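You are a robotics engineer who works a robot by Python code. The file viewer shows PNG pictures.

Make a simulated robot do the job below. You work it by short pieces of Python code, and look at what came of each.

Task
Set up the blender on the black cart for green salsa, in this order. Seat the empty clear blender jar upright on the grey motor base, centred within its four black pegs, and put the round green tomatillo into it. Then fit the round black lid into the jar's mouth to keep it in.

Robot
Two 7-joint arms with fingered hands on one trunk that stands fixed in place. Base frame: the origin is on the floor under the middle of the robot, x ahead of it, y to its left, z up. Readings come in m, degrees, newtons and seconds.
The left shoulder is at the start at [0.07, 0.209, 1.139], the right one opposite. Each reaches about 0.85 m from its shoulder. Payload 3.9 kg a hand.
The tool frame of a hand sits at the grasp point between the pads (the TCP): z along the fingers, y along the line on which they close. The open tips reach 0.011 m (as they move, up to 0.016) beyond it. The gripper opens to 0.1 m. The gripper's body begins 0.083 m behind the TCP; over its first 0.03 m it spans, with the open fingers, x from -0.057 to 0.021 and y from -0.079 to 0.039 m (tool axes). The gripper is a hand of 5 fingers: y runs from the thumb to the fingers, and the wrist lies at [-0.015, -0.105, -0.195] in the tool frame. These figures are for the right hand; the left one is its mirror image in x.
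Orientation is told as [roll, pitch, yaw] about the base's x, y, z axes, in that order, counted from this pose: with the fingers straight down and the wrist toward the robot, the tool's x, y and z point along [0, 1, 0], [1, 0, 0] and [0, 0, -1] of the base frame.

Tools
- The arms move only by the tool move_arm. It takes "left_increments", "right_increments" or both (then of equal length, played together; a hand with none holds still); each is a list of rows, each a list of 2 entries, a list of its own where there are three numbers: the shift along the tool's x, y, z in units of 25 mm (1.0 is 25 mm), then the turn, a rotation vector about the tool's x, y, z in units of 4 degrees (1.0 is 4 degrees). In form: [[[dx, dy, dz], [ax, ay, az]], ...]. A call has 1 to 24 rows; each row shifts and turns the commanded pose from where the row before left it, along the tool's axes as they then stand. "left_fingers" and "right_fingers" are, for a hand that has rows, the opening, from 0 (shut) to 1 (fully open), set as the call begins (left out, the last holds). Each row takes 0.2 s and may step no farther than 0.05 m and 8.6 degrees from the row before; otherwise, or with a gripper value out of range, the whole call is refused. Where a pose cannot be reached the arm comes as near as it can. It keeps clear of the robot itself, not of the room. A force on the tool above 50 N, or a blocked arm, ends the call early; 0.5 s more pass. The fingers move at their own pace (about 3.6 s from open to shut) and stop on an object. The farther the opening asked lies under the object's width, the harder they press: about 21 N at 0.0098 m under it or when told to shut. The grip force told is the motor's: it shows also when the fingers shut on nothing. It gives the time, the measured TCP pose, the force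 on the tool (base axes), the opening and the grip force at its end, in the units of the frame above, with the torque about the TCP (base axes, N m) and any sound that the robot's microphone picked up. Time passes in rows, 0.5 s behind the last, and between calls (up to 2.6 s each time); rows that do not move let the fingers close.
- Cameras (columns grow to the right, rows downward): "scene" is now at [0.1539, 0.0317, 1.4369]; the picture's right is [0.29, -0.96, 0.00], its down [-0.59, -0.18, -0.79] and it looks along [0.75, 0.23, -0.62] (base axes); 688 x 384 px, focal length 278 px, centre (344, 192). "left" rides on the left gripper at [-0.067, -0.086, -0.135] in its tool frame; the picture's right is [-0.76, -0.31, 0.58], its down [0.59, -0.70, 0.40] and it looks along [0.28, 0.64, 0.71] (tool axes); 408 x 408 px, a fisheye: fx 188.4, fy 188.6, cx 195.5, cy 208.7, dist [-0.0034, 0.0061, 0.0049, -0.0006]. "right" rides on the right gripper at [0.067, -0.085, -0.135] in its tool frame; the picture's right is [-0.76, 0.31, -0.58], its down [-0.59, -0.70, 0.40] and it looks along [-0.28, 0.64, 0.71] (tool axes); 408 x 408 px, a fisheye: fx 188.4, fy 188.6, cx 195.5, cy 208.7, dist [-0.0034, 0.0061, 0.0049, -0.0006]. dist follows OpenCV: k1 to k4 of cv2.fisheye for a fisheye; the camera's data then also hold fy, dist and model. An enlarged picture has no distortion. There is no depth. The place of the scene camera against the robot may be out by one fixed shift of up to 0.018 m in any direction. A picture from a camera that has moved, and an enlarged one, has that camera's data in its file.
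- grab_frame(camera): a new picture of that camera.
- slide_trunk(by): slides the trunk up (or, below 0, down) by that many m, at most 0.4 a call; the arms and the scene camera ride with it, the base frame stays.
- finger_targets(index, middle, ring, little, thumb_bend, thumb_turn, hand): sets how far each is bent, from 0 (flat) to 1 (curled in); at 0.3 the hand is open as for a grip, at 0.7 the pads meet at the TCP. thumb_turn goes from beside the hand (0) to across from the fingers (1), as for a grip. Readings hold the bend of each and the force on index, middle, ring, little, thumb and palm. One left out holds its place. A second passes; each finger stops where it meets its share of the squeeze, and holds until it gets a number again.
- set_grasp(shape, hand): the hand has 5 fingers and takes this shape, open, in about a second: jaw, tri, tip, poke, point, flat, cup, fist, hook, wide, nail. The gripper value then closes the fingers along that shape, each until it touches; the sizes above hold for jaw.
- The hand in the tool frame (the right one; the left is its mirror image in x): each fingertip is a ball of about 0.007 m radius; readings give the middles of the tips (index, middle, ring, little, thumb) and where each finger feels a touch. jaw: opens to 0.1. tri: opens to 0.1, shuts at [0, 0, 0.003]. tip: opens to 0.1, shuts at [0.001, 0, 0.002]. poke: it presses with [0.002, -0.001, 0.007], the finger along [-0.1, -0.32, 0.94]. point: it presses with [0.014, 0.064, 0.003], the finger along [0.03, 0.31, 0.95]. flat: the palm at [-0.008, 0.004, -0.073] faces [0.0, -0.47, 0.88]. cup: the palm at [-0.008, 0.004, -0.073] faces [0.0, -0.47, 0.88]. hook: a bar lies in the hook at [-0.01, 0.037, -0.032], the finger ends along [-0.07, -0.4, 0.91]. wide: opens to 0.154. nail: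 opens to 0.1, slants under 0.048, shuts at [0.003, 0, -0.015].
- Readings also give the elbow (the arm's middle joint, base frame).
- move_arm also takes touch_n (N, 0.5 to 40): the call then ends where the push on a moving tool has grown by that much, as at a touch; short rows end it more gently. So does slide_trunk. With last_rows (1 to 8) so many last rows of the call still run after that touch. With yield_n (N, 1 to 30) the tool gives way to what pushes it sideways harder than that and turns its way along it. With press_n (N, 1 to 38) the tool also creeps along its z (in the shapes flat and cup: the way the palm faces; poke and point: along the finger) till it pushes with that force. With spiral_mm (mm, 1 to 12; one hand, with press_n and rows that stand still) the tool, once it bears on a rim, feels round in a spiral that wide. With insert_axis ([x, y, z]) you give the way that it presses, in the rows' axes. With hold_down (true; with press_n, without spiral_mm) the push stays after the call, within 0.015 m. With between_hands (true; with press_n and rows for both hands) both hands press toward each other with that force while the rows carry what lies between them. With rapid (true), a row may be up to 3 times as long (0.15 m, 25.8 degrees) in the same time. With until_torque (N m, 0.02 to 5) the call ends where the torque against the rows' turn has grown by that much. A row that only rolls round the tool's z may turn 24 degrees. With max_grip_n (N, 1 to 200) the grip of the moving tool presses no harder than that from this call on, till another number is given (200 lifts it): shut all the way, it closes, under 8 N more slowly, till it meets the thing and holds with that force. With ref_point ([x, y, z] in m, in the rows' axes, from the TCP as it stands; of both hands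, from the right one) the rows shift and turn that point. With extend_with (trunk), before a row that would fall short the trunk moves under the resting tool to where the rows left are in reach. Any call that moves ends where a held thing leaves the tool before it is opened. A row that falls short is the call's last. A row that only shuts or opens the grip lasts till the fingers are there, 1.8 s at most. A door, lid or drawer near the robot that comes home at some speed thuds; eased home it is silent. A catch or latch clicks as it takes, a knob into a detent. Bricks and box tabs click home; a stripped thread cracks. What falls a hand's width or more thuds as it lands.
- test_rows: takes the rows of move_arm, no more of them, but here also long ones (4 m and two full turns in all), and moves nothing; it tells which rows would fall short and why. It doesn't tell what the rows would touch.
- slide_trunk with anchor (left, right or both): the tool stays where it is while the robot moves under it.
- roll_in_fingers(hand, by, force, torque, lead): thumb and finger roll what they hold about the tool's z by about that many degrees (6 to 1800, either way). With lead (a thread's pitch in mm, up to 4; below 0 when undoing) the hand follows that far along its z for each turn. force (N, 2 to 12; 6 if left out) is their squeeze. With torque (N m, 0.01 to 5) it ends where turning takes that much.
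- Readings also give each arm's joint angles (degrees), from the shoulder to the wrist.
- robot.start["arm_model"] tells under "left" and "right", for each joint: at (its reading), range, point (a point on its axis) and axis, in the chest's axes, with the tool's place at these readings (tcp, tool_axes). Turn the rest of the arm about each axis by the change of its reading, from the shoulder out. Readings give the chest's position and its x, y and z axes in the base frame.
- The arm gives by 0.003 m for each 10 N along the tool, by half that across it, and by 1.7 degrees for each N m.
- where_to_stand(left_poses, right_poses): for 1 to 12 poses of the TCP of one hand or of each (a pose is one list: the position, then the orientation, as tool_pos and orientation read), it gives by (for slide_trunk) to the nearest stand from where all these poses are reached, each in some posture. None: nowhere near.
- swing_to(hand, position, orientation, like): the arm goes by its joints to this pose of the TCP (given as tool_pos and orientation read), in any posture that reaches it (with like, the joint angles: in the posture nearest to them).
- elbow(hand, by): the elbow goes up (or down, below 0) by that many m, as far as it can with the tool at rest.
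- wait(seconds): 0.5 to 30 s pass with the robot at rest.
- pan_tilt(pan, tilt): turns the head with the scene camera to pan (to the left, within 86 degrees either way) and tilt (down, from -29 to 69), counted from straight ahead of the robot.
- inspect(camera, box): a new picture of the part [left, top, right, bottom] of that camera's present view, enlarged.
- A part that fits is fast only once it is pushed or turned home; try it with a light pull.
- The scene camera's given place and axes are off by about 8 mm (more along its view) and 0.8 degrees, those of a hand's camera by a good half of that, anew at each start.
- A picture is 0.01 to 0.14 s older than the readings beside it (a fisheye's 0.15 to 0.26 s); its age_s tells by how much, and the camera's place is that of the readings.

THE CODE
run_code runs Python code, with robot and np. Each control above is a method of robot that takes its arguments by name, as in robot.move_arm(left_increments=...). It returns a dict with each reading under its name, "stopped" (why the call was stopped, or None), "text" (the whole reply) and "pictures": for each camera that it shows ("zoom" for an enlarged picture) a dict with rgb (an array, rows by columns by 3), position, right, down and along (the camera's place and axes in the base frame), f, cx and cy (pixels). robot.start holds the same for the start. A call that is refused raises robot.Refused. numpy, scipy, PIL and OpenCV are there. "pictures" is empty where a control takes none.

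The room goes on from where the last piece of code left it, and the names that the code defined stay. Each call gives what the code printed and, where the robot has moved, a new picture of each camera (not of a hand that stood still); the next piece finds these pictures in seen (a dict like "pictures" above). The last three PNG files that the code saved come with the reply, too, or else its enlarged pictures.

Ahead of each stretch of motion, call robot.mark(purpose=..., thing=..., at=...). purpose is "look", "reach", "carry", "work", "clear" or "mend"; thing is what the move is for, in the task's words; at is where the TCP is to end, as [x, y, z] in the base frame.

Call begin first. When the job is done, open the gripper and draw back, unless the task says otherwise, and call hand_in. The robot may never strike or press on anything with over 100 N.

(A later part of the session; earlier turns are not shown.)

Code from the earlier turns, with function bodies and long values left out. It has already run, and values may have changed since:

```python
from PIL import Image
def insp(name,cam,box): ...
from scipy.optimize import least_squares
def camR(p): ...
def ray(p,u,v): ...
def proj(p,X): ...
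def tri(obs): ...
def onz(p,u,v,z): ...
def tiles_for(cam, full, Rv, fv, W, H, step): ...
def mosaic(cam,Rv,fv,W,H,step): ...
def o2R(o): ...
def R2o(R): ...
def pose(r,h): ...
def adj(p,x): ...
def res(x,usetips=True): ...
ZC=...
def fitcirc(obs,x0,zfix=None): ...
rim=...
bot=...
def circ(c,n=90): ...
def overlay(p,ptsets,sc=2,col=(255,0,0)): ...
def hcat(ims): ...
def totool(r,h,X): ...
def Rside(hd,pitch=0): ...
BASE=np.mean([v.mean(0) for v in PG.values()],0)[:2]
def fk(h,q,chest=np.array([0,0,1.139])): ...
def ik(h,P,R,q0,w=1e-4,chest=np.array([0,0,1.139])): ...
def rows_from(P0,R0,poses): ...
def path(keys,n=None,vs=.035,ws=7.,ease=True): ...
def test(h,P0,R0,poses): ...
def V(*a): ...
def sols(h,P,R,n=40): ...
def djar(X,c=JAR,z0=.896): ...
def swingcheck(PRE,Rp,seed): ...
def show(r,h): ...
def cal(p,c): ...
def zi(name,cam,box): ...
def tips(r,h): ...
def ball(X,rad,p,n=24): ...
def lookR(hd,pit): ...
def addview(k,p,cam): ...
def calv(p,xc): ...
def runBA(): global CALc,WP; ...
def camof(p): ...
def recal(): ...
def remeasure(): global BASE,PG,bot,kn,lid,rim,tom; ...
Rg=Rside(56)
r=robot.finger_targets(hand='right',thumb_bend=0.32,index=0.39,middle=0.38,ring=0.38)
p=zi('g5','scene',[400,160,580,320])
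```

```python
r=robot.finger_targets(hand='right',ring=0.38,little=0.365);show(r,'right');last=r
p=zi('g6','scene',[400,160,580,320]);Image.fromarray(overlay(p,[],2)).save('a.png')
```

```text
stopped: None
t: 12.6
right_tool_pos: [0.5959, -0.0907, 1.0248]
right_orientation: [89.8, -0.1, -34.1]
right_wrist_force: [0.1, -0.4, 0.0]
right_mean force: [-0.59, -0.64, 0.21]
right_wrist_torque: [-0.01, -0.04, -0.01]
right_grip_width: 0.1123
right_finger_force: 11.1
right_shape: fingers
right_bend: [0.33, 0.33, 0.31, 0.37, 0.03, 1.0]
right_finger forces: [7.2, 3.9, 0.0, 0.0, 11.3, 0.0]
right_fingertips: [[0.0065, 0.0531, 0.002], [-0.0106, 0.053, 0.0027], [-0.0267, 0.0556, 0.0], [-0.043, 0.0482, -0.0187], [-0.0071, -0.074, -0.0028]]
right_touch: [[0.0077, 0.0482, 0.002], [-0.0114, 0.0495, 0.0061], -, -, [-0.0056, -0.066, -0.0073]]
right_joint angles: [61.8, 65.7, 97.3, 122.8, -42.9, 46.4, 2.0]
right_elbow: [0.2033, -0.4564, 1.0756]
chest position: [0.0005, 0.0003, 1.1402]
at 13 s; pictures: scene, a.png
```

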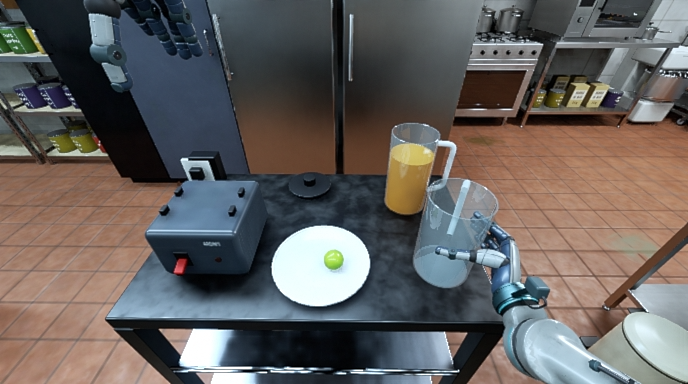

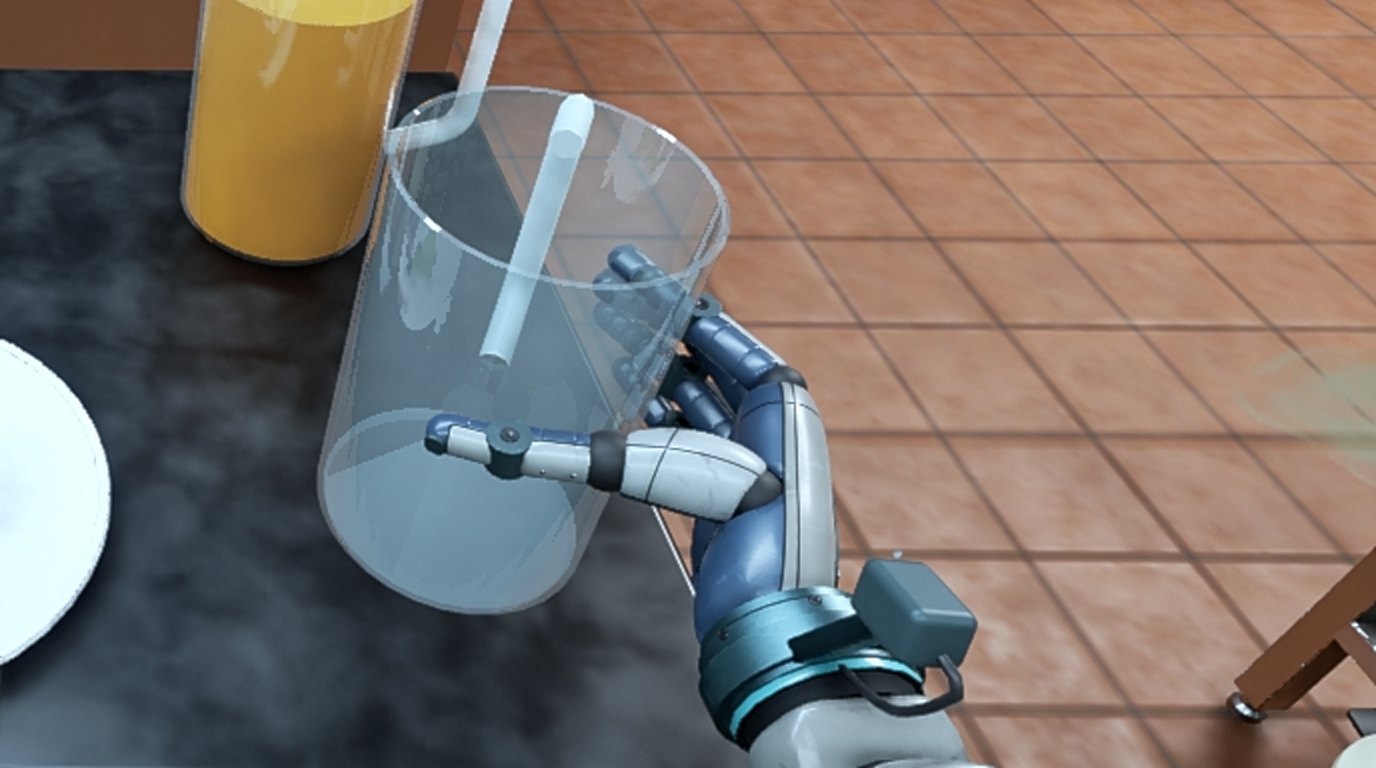

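```python
robot.mark(purpose='carry',thing='empty clear blender jar',at=[.512,.414,1.165])
P0,R0=pose(last,'right');GR=last
ps=[(P0+V(0,0,d),R0) for d in(.002,.006,.012,.02)]
r=robot.move_arm(right_increments=rows_from(P0,R0,ps));show(r,'right');last=r
p=zi('g7','scene',[400,160,580,320]);Image.fromarray(overlay(p,[],2)).save('a.png')
```

```text
stopped: None
t: 13.9
right_tool_pos: [0.5975, -0.0896, 1.045]
right_orientation: [89.7, 0.0, -34.1]
right_wrist_force: [-0.4, -0.9, -3.1]
right_wrist_torque: [-0.04, -0.02, 0.0]
right_grip_width: 0.1047
right_finger_force: 5.3
right_shape: fingers
right_bend: [0.37, 0.36, 0.31, 0.36, 0.1, 1.0]
right_finger forces: [3.2, 2.2, 0.1, 0.1, 4.9, 0.0]
right_fingertips: [[0.005, 0.0483, 0.002], [-0.0111, 0.0487, 0.0039], [-0.0267, 0.0556, 0.0], [-0.043, 0.0482, -0.0187], [-0.0083, -0.0711, -0.0016]]
right_touch: [[0.0058, 0.0428, 0.0017], [-0.0109, 0.0443, 0.0055], -, -, [-0.008, -0.0647, -0.001]]
right_joint angles: [64.8, 66.4, 97.4, 124.1, -38.0, 46.3, -0.8]
right_elbow: [0.2001, -0.461, 1.0827]
right joints allow a turn about the tool's z of: [250.0, -330.0]
chest position: [0.0007, 0.0004, 1.1402]
at 14 s; pictures: scene, right, a.png
```

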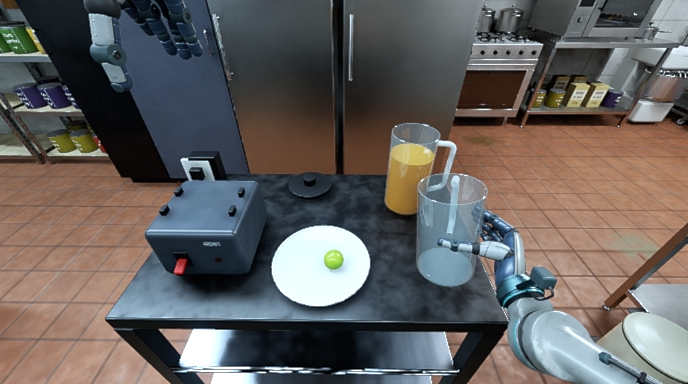

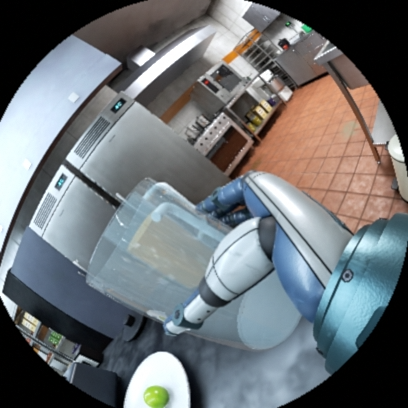

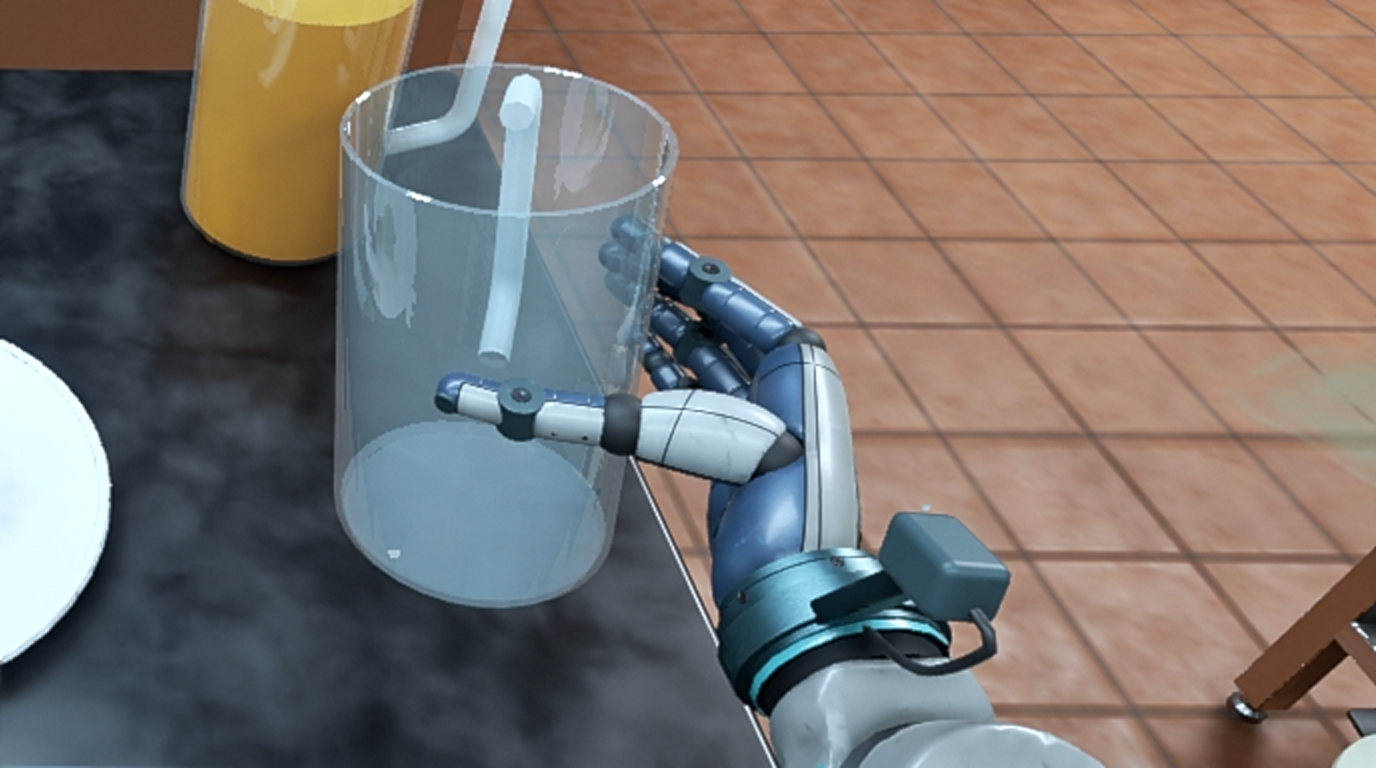

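```python
p=zi('rg7','right',[70,160,320,370]);Image.fromarray(overlay(p,[],3)).save('a.png')
p=zi('lg7','left',[325,105,395,195]);Image.fromarray(overlay(p,[],3)).save('b.png')
```

```text
at 14 s; pictures: a.png, b.png
```

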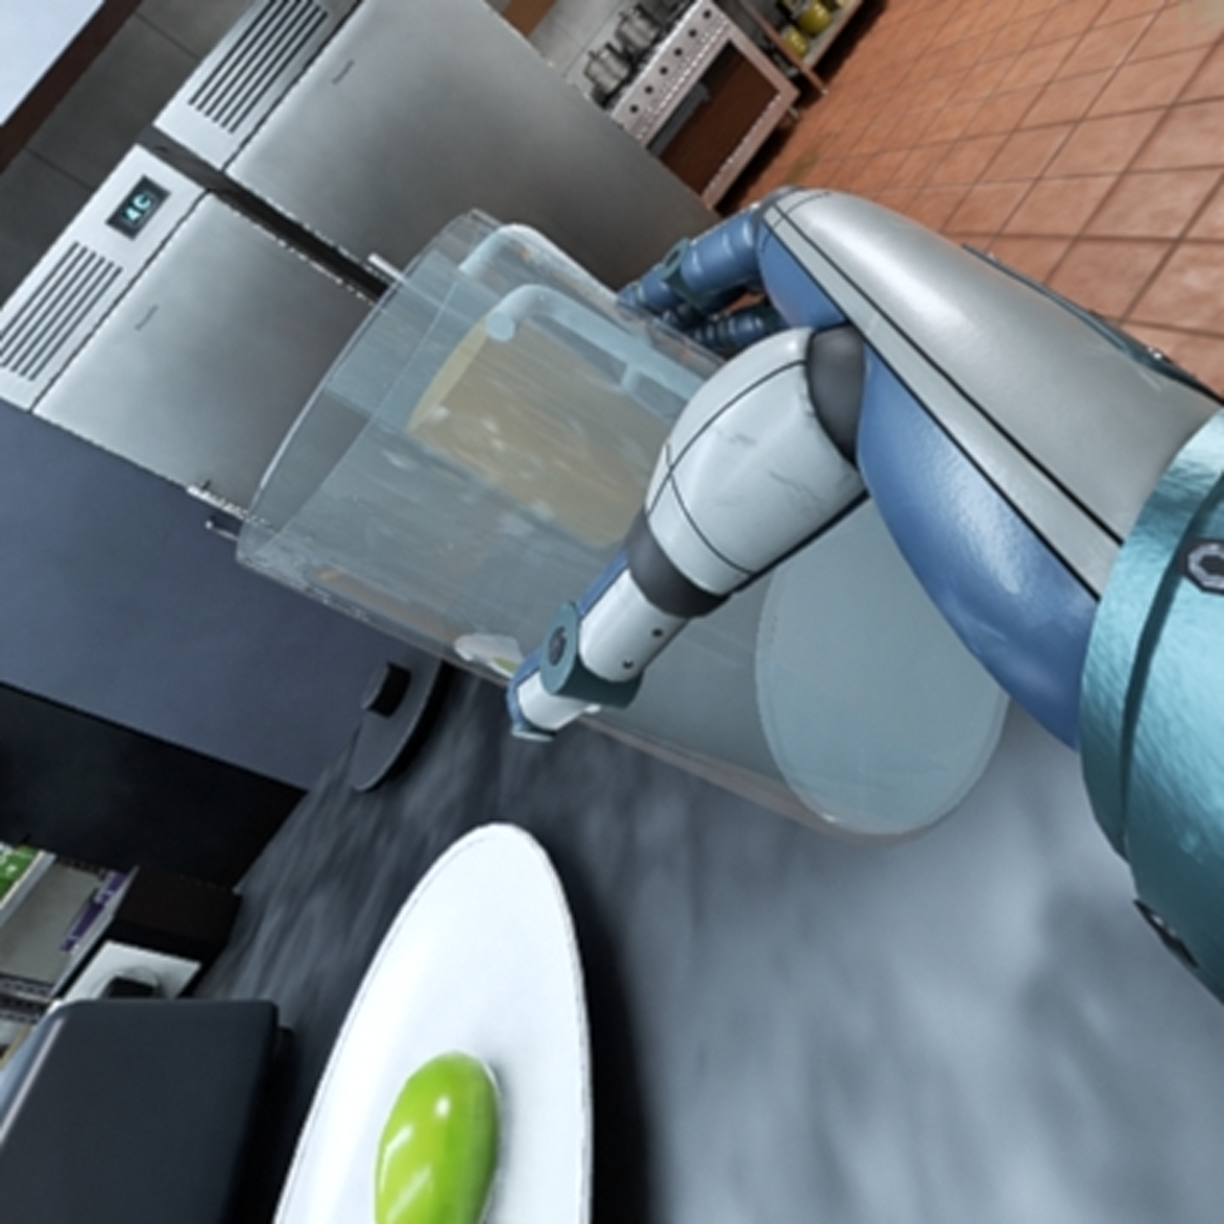

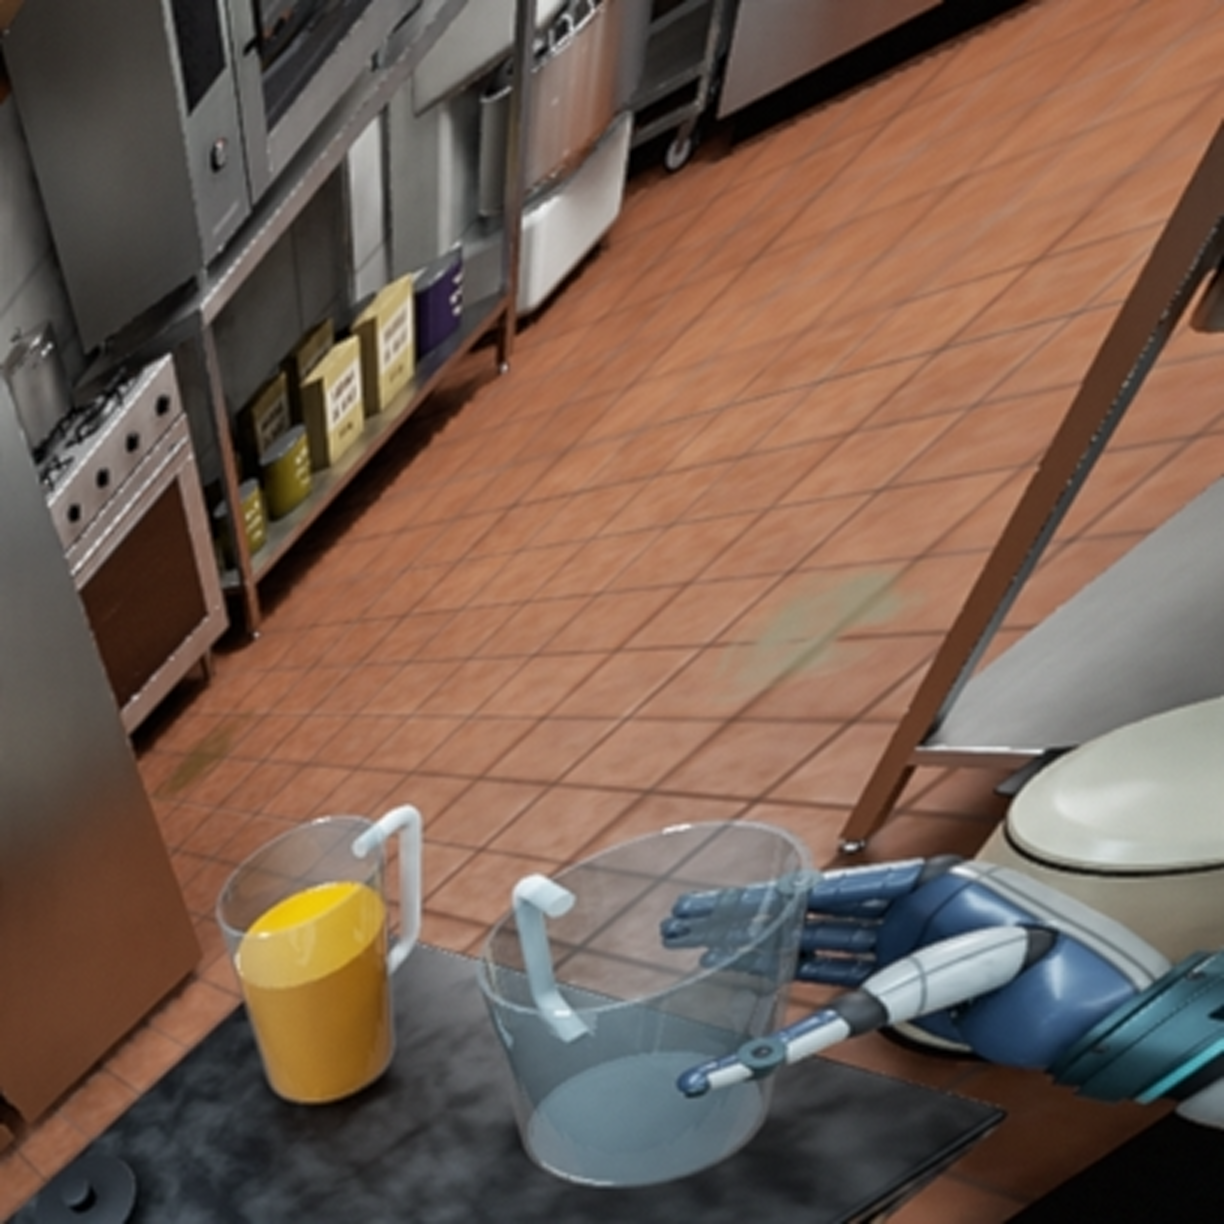

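```python
def fitjar(obs,x0,Hj=.201):
    # x: bottom centre, tilt x,y ; obs: (cam,scale,'top'/'bot',pts)
    def f(x):
        a=V(x[3],x[4],1);a/=np.linalg.norm(a);r=[]
        u=np.cross(a,[0,1,0]);u/=np.linalg.norm(u);v=np.cross(a,u);t=np.linspace(0,2*np.pi,1500)
        for p,sc,w,pts in obs:
            c=x[:3]+a*(Hj if w=='top' else .002);rad=.0608 if w=='top' else .0598
            C=c+rad*(np.outer(np.cos(t),u)+np.outer(np.sin(t),v))
            for U,W in pts:
                o,d=ray(p,U/sc,W/sc);E=(C-o)-np.outer((C-o)@d,d);i=np.argmin((E**2).sum(1));T=E[(i+1)%1499]-E[i-1 if i else 1498];n=np.cross(T,d);n/=np.linalg.norm(n);r.append(E[i]@n)
        return np.array(r)
    s=least_squares(f,x0,x_scale=[.01,.01,.01,.1,.1],diff_step=None);return s.x,np.round(s.fun*1000,1)
x,e=fitjar([(ZC['g7'],2,'top',[(340,130),(500,64),(679,152),(530,216),(382,183),(620,82)]),(ZC['g7'],2,'bot',[(335,497),(490,607),(400,585),(590,570)]),
(ZC['lg7'],3,'top',[(478,970),(725,821),(816,875),(560,1014)]),(ZC['lg7'],3,'bot',[(615,1188),(720,1160)]),(ZC['rg7'],3,'top',[(325,378),(237,550),(472,208)]),(ZC['rg7'],3,'bot',[(870,843),(975,785)])],V(.6,-.08,.9,.05,.1));print(x,e,np.degrees(np.arctan(np.hypot(x[3],x[4]))))
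JT=x
x,e=fitjar([(ZC['g6'],2,'top',[(389,150),(505,86),(730,218),(612,288),(434,226),(668,135)]),(ZC['g6'],2,'bot',[(318,480),(490,614),(370,570)])],V(.6,-.08,.9,.0,.0));print(x,e)
```

```text
[ 0.5889 -0.081   0.9105  0.0949  0.1515] [-0.9 -3.5  1.   0.2  0.2  0.1 -0.8  0.7  1.5 -0.6  0.7 -2.6 -1.  -0.   0.5 -0.6 -2.3 -1.  -2.1 -1.1 -2.5] 10.134264456148536
[ 0.5997 -0.075   0.8945 -0.0017  0.0059] [ 0.9 -0.3  0.7  0.  -0.4 -0.5  0.4  0.4 -0.9]
at 14 s; pictures: none, as the robot has not moved
```

```python
P0,R0=pose(last,'right');zh=Rg[:,2]
ps=[(P0+V(0,0,-dz)-b*zh,R0) for b,dz in((0,.003),(.002,.006),(.008,.009),(.015,.013),(.021,.0165),(.023,.018))]
robot.mark(purpose='mend',thing='empty clear blender jar',at=ps[-1][0].tolist())
r=robot.move_arm(right_increments=rows_from(P0,R0,ps));show(r,'right');last=r
p=zi('g8','scene',[400,160,580,320]);Image.fromarray(overlay(p,[],2)).save('a.png')
```

```text
stopped: None
t: 15.6
right_tool_pos: [0.5833, -0.1088, 1.0288]
right_orientation: [89.9, 0.0, -34.1]
right_wrist_force: [0.4, 1.6, 2.4]
right_wrist_torque: [0.01, -0.02, 0.0]
right_grip_width: 0.1028
right_finger_force: 5.4
right_shape: fingers
right_bend: [0.39, 0.38, 0.31, 0.36, 0.12, 0.99]
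right_finger forces: [2.8, 2.0, 0.1, 0.0, 5.0, 0.1]
right_fingertips: [[0.0063, 0.047, 0.0019], [-0.0104, 0.0469, 0.0036], [-0.0267, 0.0556, 0.0], [-0.0435, 0.0498, -0.0184], [-0.0043, -0.0709, -0.0006]]
right_touch: [[0.0046, 0.042, 0.004], [-0.0101, 0.043, 0.0054], -, -, [-0.0053, -0.0649, 0.0006]]
right_joint angles: [61.8, 70.3, 96.8, 125.6, -44.3, 45.1, 5.0]
right_elbow: [0.1833, -0.4711, 1.0832]
right joints allow a turn about the tool's z of: [250.0, -320.0]
chest position: [0.0002, 0.0006, 1.1402]
at 16 s; pictures: scene, right, a.png
```

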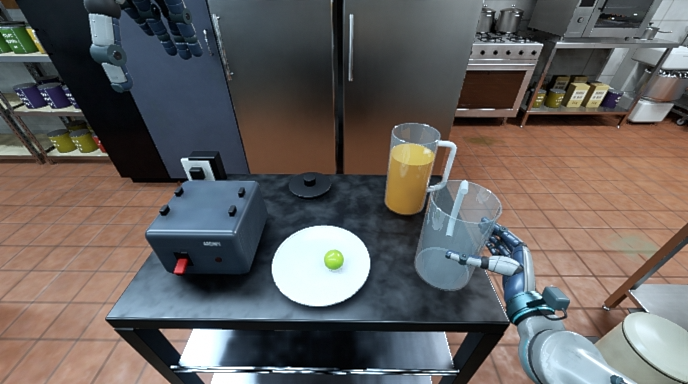

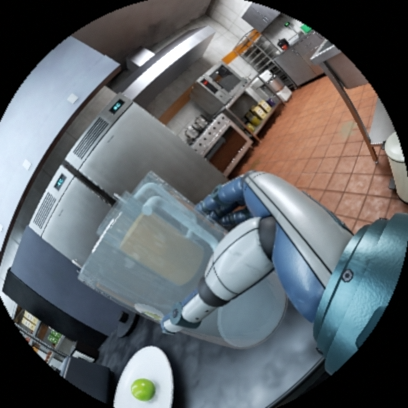

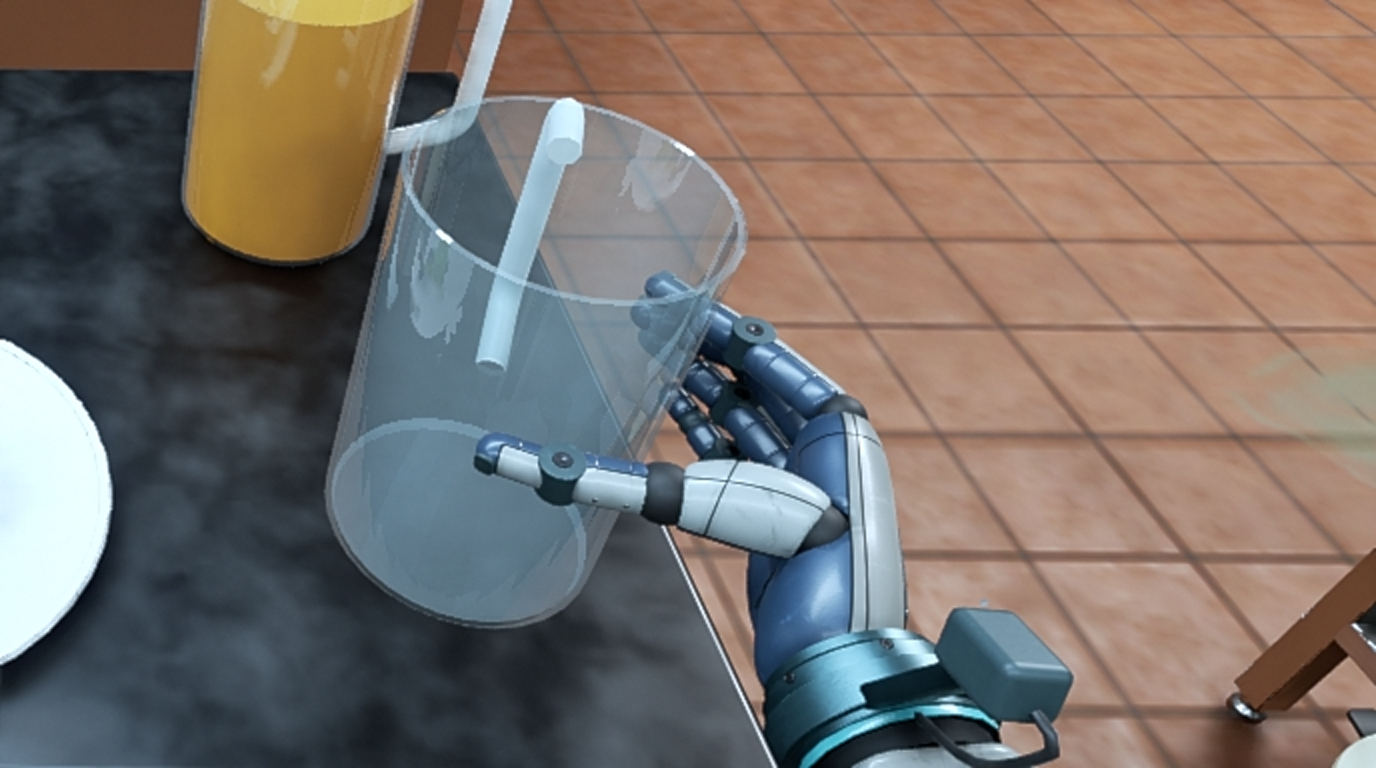

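```python
x,e=fitjar([(ZC['g8'],2,'top',[(401,160),(520,96),(747,232),(625,303),(443,236),(688,151)]),(ZC['g8'],2,'bot',[(325,492),(497,629)])],V(.6,-.08,.9,.0,.0));print(x,e)
r=robot.set_grasp(shape='wide',hand='right');show(r,'right');last=r
p=zi('g9','scene',[400,160,580,320])
c=x[:2]+x[3:]*.1
Image.fromarray(overlay(p,[circ([*c,1.096,.0608]),circ([*c,.897,.06])],2)).save('a.png');print(c,totool(last,'right',V(*c,1.03)))
```

```text
[ 0.5914 -0.078   0.8955  0.001   0.0004] [ 0.7 -0.1  0.8 -0.  -0.3 -0.6 -0.1 -0.3]
stopped: None
t: 16.5
right_tool_pos: [0.5826, -0.1093, 1.0264]
right_orientation: [89.8, 0.0, -34.0]
right_wrist_force: [0.6, 0.3, 0.3]
right_wrist_torque: [0.01, 0.0, 0.01]
right_grip_width: 0.1285
right_finger_force: 0.0
right_shape: wide
right_bend: [0.21, 0.22, 0.16, 0.14, 0.0, 1.0]
right_finger forces: [0.0, 0.0, 0.1, 0.1, 0.0, 0.0]
right_fingertips: [[0.0053, 0.0698, -0.0079], [-0.0099, 0.0713, -0.0062], [-0.0269, 0.0785, -0.0133], [-0.0441, 0.0649, -0.0295], [-0.0027, -0.0828, -0.0098]]
right_joint angles: [61.7, 70.5, 96.8, 125.5, -44.4, 44.8, 5.3]
right_elbow: [0.1784, -0.4681, 1.0846]
chest position: [0.0004, 0.0006, 1.1402]
[ 0.5915 -0.078 ] [ 0.0037 -0.0101  0.0309]
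at 17 s; pictures: scene, right, a.png
```

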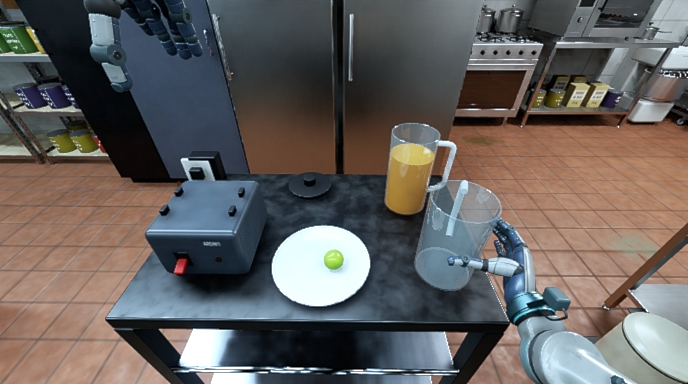

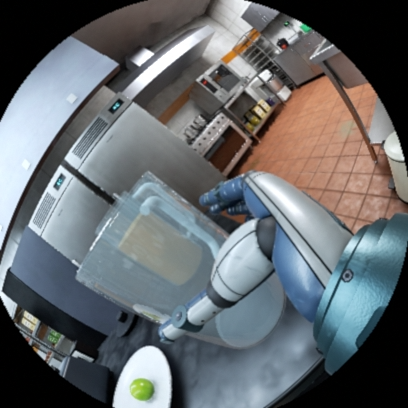

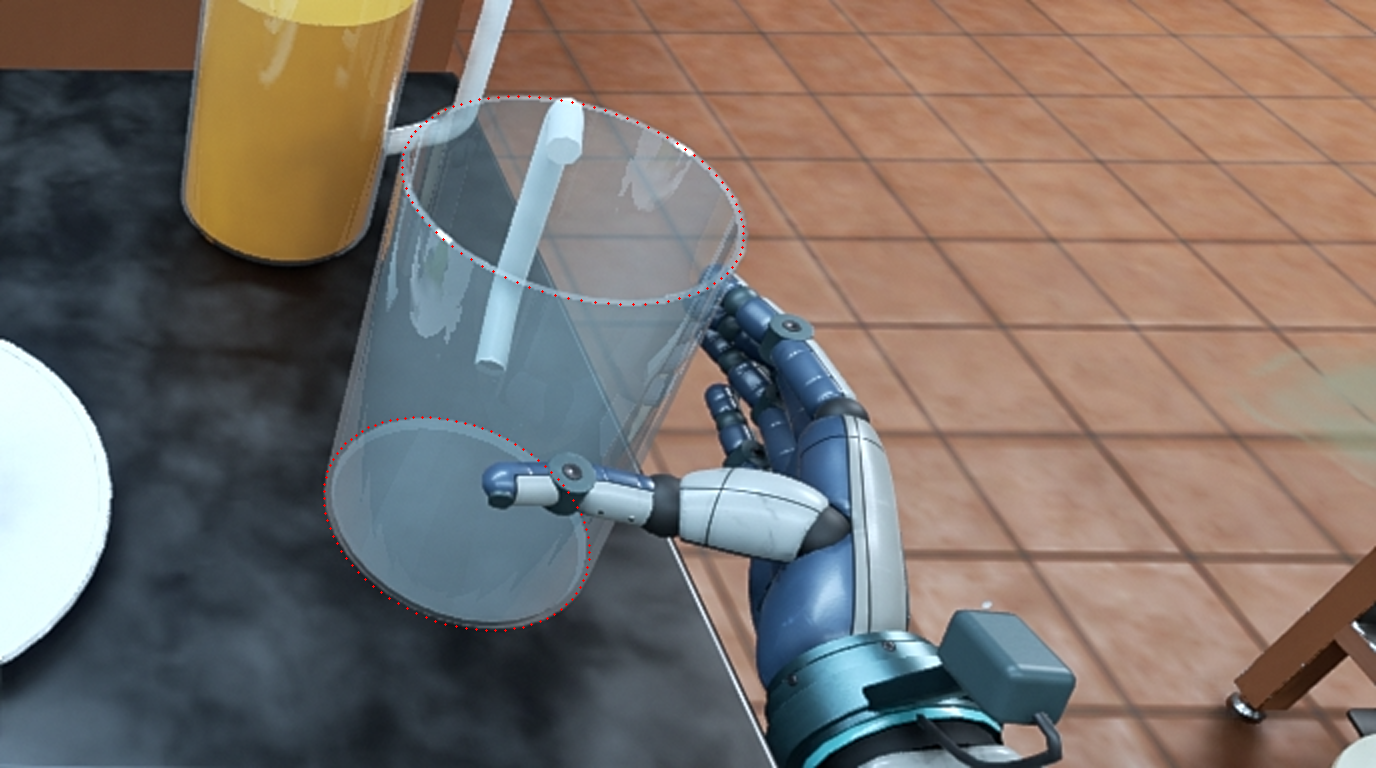

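```python
JAR=c.copy();P0,R0=pose(last,'right')
def hp(hd,yc,zc,z): R=Rside(hd);return V(*JAR,z)-R@V(0,yc,zc),R
ps=path([(P0,R0),hp(60,.001,.027,1.031),hp(66,.010,.012,1.035),hp(70,.0145,-.0025,1.035)],n=9)
G,Rg=ps[-1]
t=test('right',P0,R0,ps+[(G+V(0,0,.03),Rg),(G+V(0,0,.07),Rg),(V(.57,.02,1.16),Rside(73)),(V(.555,.12,1.19),Rside(78)),(V(*BASE,1.215),Rside(88)),(V(*BASE,1.17),Rside(88)),(V(*BASE,1.18)-.1*Rside(88)[:,2],Rside(88))])
if 'every row' in t['text']:
    robot.mark(purpose='mend',thing='empty clear blender jar',at=G.tolist())
    r=robot.move_arm(right_increments=rows_from(P0,R0,ps),right_fingers=1.0,max_grip_n=200);show(r,'right');last=r;print(G,totool(last,'right',V(*JAR,1.03)))
    p=zi('g10','scene',[400,160,580,320]);Image.fromarray(overlay(p,[circ([*c,1.096,.0608]),circ([*c,.897,.06])],2)).save('a.png')
```

```text
every row is in reach
right fingertips at the last pose, as now bent (base frame): [[0.579, 0.31, 1.187], [0.58, 0.314, 1.17], [0.582, 0.308, 1.154], [0.571, 0.289, 1.135], [0.414, 0.319, 1.178]]
stopped: None
t: 18.9
right_tool_pos: [0.5782, -0.072, 1.0361]
right_orientation: [90.2, -0.3, -20.1]
right_wrist_force: [0.7, -0.6, -0.2]
right_wrist_torque: [-0.04, 0.01, 0.02]
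right_grip_width: 0.1537
right_finger_force: 0.0
right_shape: wide
right_bend: [0.11, 0.13, 0.1, 0.0, 0.0, 1.0]
right_finger forces: [0.1, 0.1, 0.0, 0.1, 0.1, 0.0]
right_fingertips: [[0.0065, 0.0822, -0.0194], [-0.0111, 0.0839, -0.0156], [-0.0272, 0.0839, -0.0188], [-0.0473, 0.0754, -0.0423], [0.0001, -0.0845, -0.0134]]
right_joint angles: [62.6, 68.1, 98.8, 120.6, -48.0, 25.8, 19.1]
right_elbow: [0.193, -0.4628, 1.0809]
right joints allow a turn about the tool's z of: [30.0, -330.0]
chest position: [0.0004, 0.0005, 1.1402]
[ 0.5787 -0.0707  1.035 ] [-0.0062  0.0145 -0.0011]
at 19 s; pictures: scene, right, a.png
```

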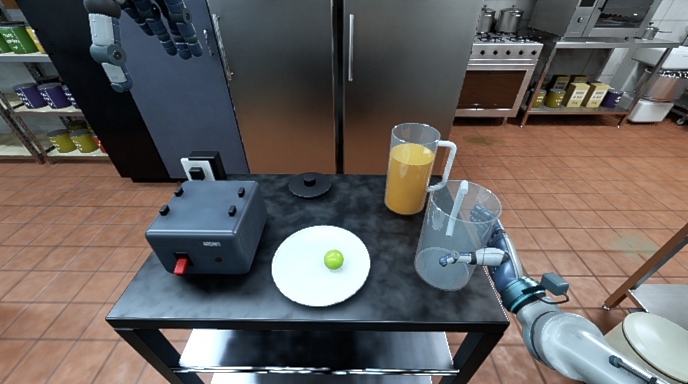

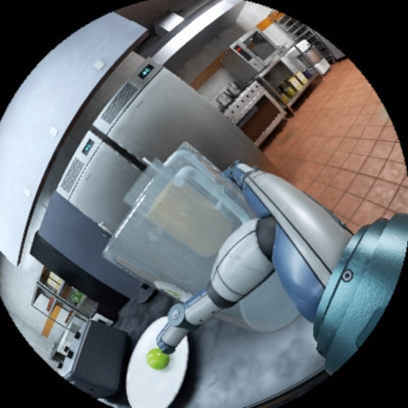

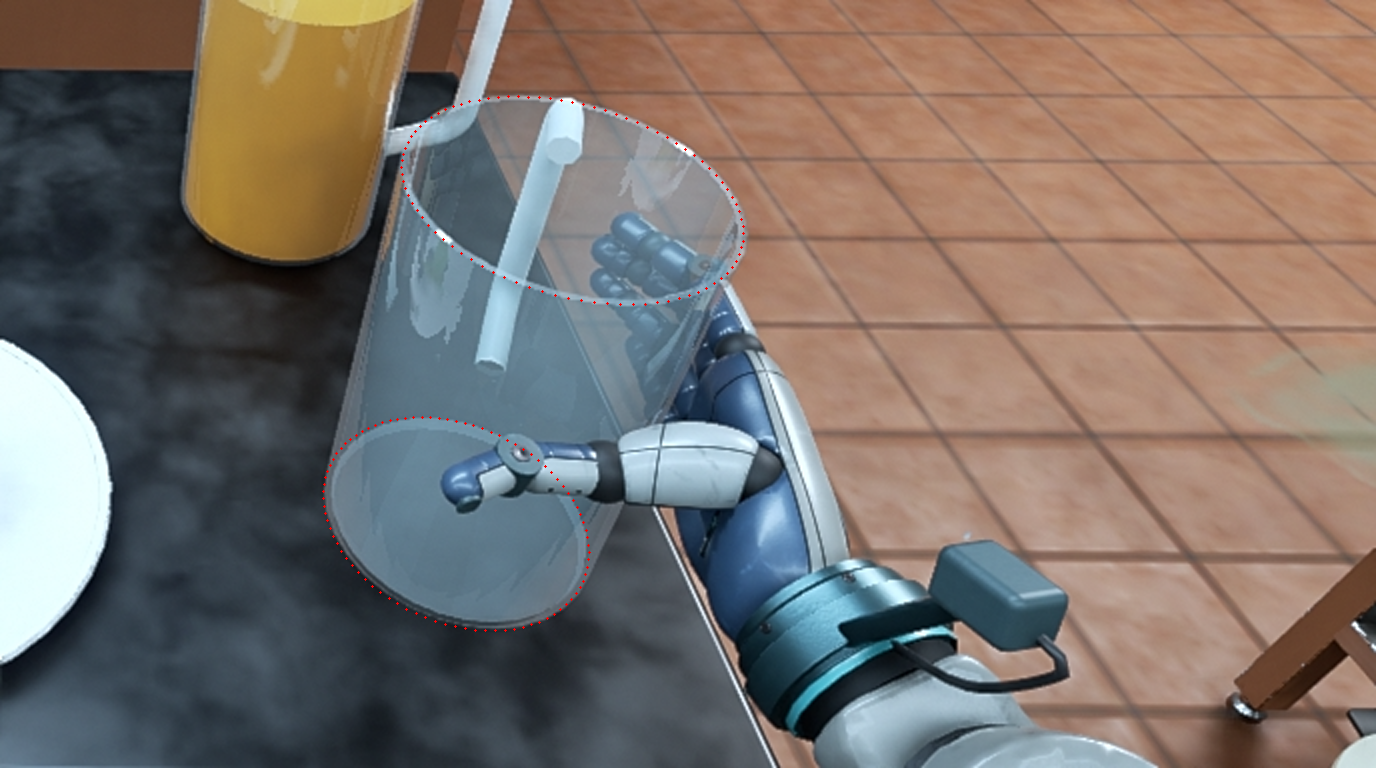

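```python
r=robot.finger_targets(hand='right',thumb_bend=0.5);show(r,'right');last=r
p=zi('g11','scene',[400,160,580,320]);Image.fromarray(overlay(p,[circ([*c,1.096,.0608]),circ([*c,.897,.06])],2)).save('a.png')
```

```text
stopped: None
t: 19.9
right_tool_pos: [0.5795, -0.0702, 1.0346]
right_orientation: [90.2, -0.3, -20.1]
right_wrist_force: [-1.3, 0.5, -0.5]
right_mean force: [-0.5, 0.08, 0.03]
right_wrist_torque: [-0.01, 0.07, 0.01]
right_grip_width: 0.1284
right_finger_force: 1.8
right_shape: fingers
right_bend: [0.1, 0.13, 0.1, 0.0, 0.17, 1.0]
right_finger forces: [1.1, 0.1, 0.0, 0.0, 3.0, 0.0]
right_fingertips: [[0.0061, 0.0833, -0.0205], [-0.0111, 0.0839, -0.0156], [-0.0272, 0.0839, -0.0188], [-0.0473, 0.0754, -0.0423], [-0.0151, -0.057, 0.0014]]
right_touch: [[0.0082, 0.067, -0.0349], -, -, -, [-0.0114, -0.0395, -0.016]]
right_joint angles: [62.6, 68.2, 98.7, 120.7, -47.9, 25.9, 19.1]
right_elbow: [0.1923, -0.4686, 1.0796]
chest position: [0.0001, 0.0005, 1.1402]
at 20 s; pictures: scene, right, a.png
```

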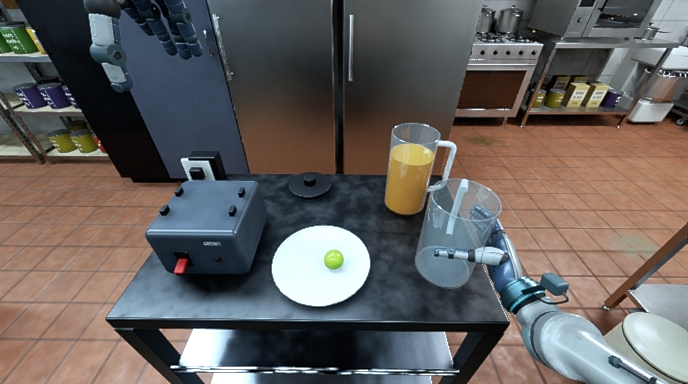

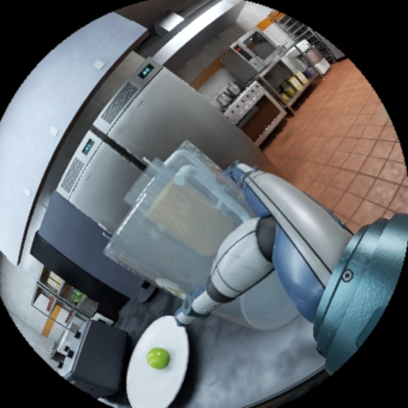

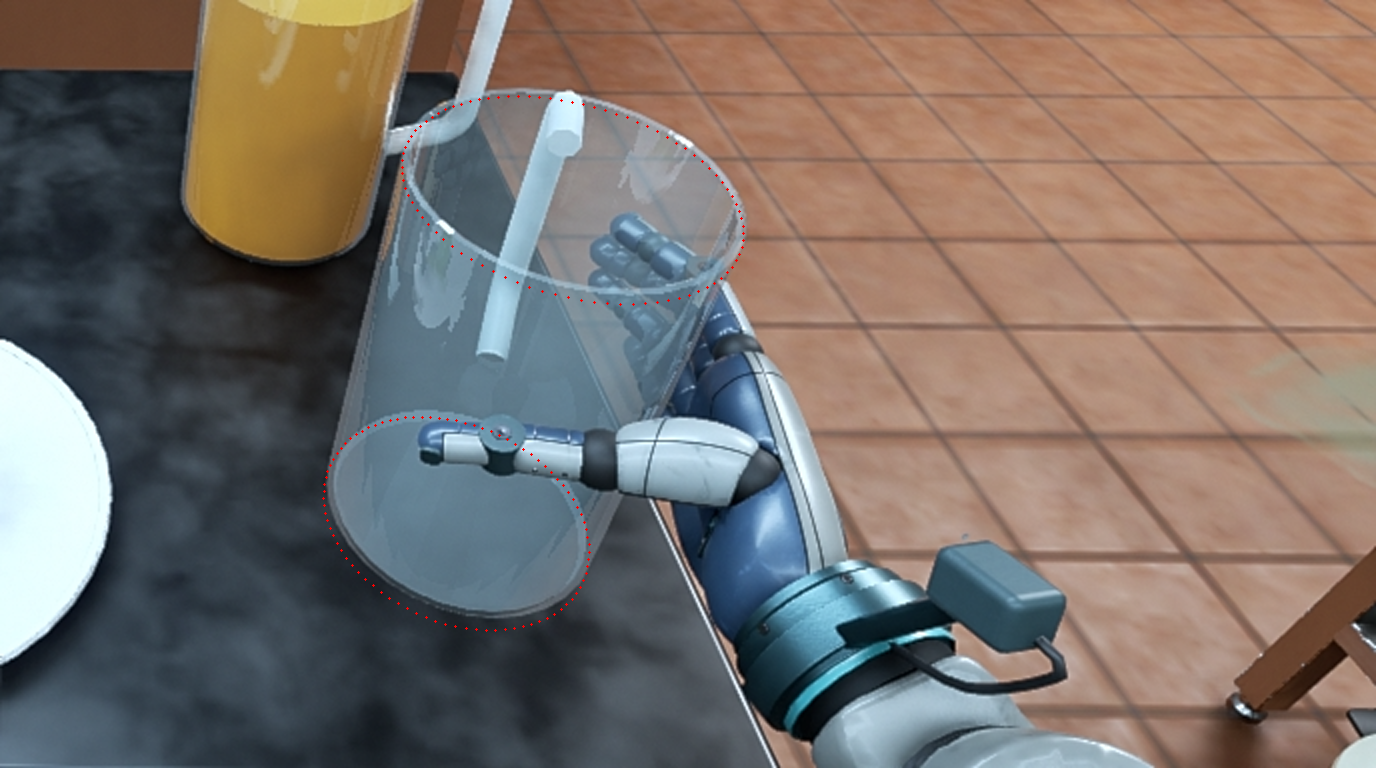

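```python
p=zi('g12','scene',[400,160,580,320]);Image.fromarray(overlay(p,[],2)).save('a.png')
x,e=fitjar([(ZC['g11'],2,'top',[(403,152),(520,90),(745,222),(625,291),(445,228),(685,143)]),(ZC['g11'],2,'bot',[(328,485),(497,618)])],V(.6,-.08,.9,.0,.0));print(x,e,totool(last,'right',V(*(x[:2]+.14*x[3:]),1.035)))
print(np.abs(ZC['g12']['rgb'].astype(int)-ZC['g11']['rgb']).mean())
```

```text
[ 0.5982 -0.0793  0.8937  0.0046  0.0028] [ 0.6 -0.2  1.  -0.3 -0.  -0.7 -0.1 -0.3] [ 0.0003  0.0211 -0.0015]
0.8160189054425064
at 20 s; pictures: a.png
```

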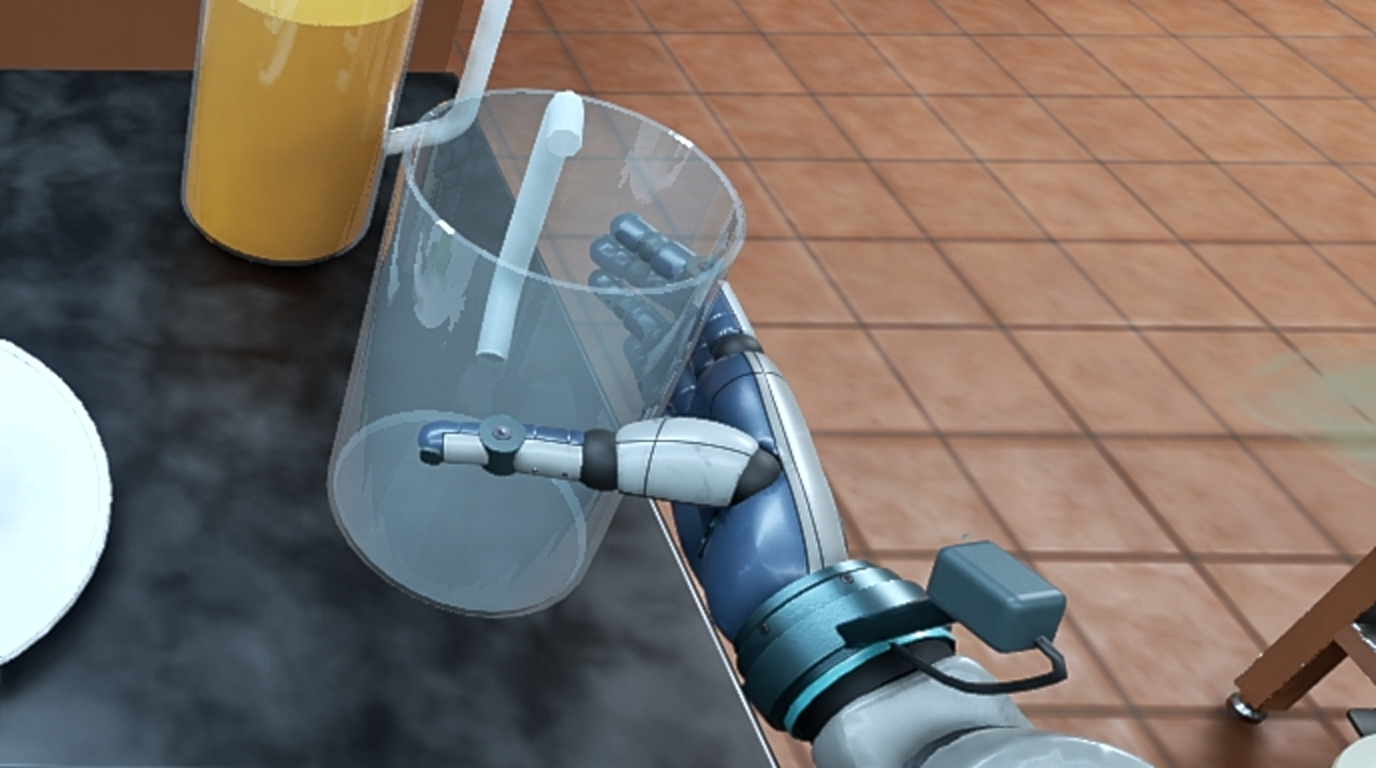

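```python
JAR=x[:2]+.1*x[3:];c=JAR
P0,R0=pose(last,'right')
d=R0@V(0,.0095,.0015)
ps=[(P0+d*u,R0) for u in(0,.1,.28,.5,.75,1)]
robot.mark(purpose='mend',thing='empty clear blender jar',at=ps[-1][0].tolist())
r=robot.move_arm(right_increments=rows_from(P0,R0,ps),right_fingers=0.92);show(r,'right');last=r;print(totool(last,'right',V(*JAR,1.03)))
p=zi('g13','scene',[400,160,580,320]);Image.fromarray(overlay(p,[circ([*c,1.096,.0608]),circ([*c,.897,.06])],2)).save('a.png')
```

```text
stopped: None
t: 21.8
right_tool_pos: [0.5883, -0.073, 1.0357]
right_orientation: [90.2, -0.3, -20.1]
right_wrist_force: [-0.8, -0.5, -0.2]
right_wrist_torque: [0.01, 0.05, -0.05]
right_grip_width: 0.1423
right_finger_force: 0.0
right_shape: wide
right_bend: [0.16, 0.18, 0.15, 0.03, 0.01, 1.0]
right_finger forces: [0.0, 0.1, 0.1, 0.0, 1.2, 0.1]
right_fingertips: [[0.0057, 0.0771, -0.0141], [-0.0108, 0.0788, -0.0106], [-0.0267, 0.0793, -0.0137], [-0.0448, 0.0722, -0.0376], [0.0003, -0.0795, -0.0106]]
right_touch: [-, -, -, -, [-0.0044, -0.0368, -0.0427]]
right_joint angles: [63.0, 67.0, 99.0, 118.5, -48.0, 24.6, 20.1]
right_elbow: [0.1978, -0.4616, 1.0796]
right joints allow a turn about the tool's z of: [30.0, -330.0]
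chest position: [0.0002, 0.0005, 1.1402]
[-0.0058  0.0118 -0.0021]
at 22 s; pictures: scene, right, a.png
```

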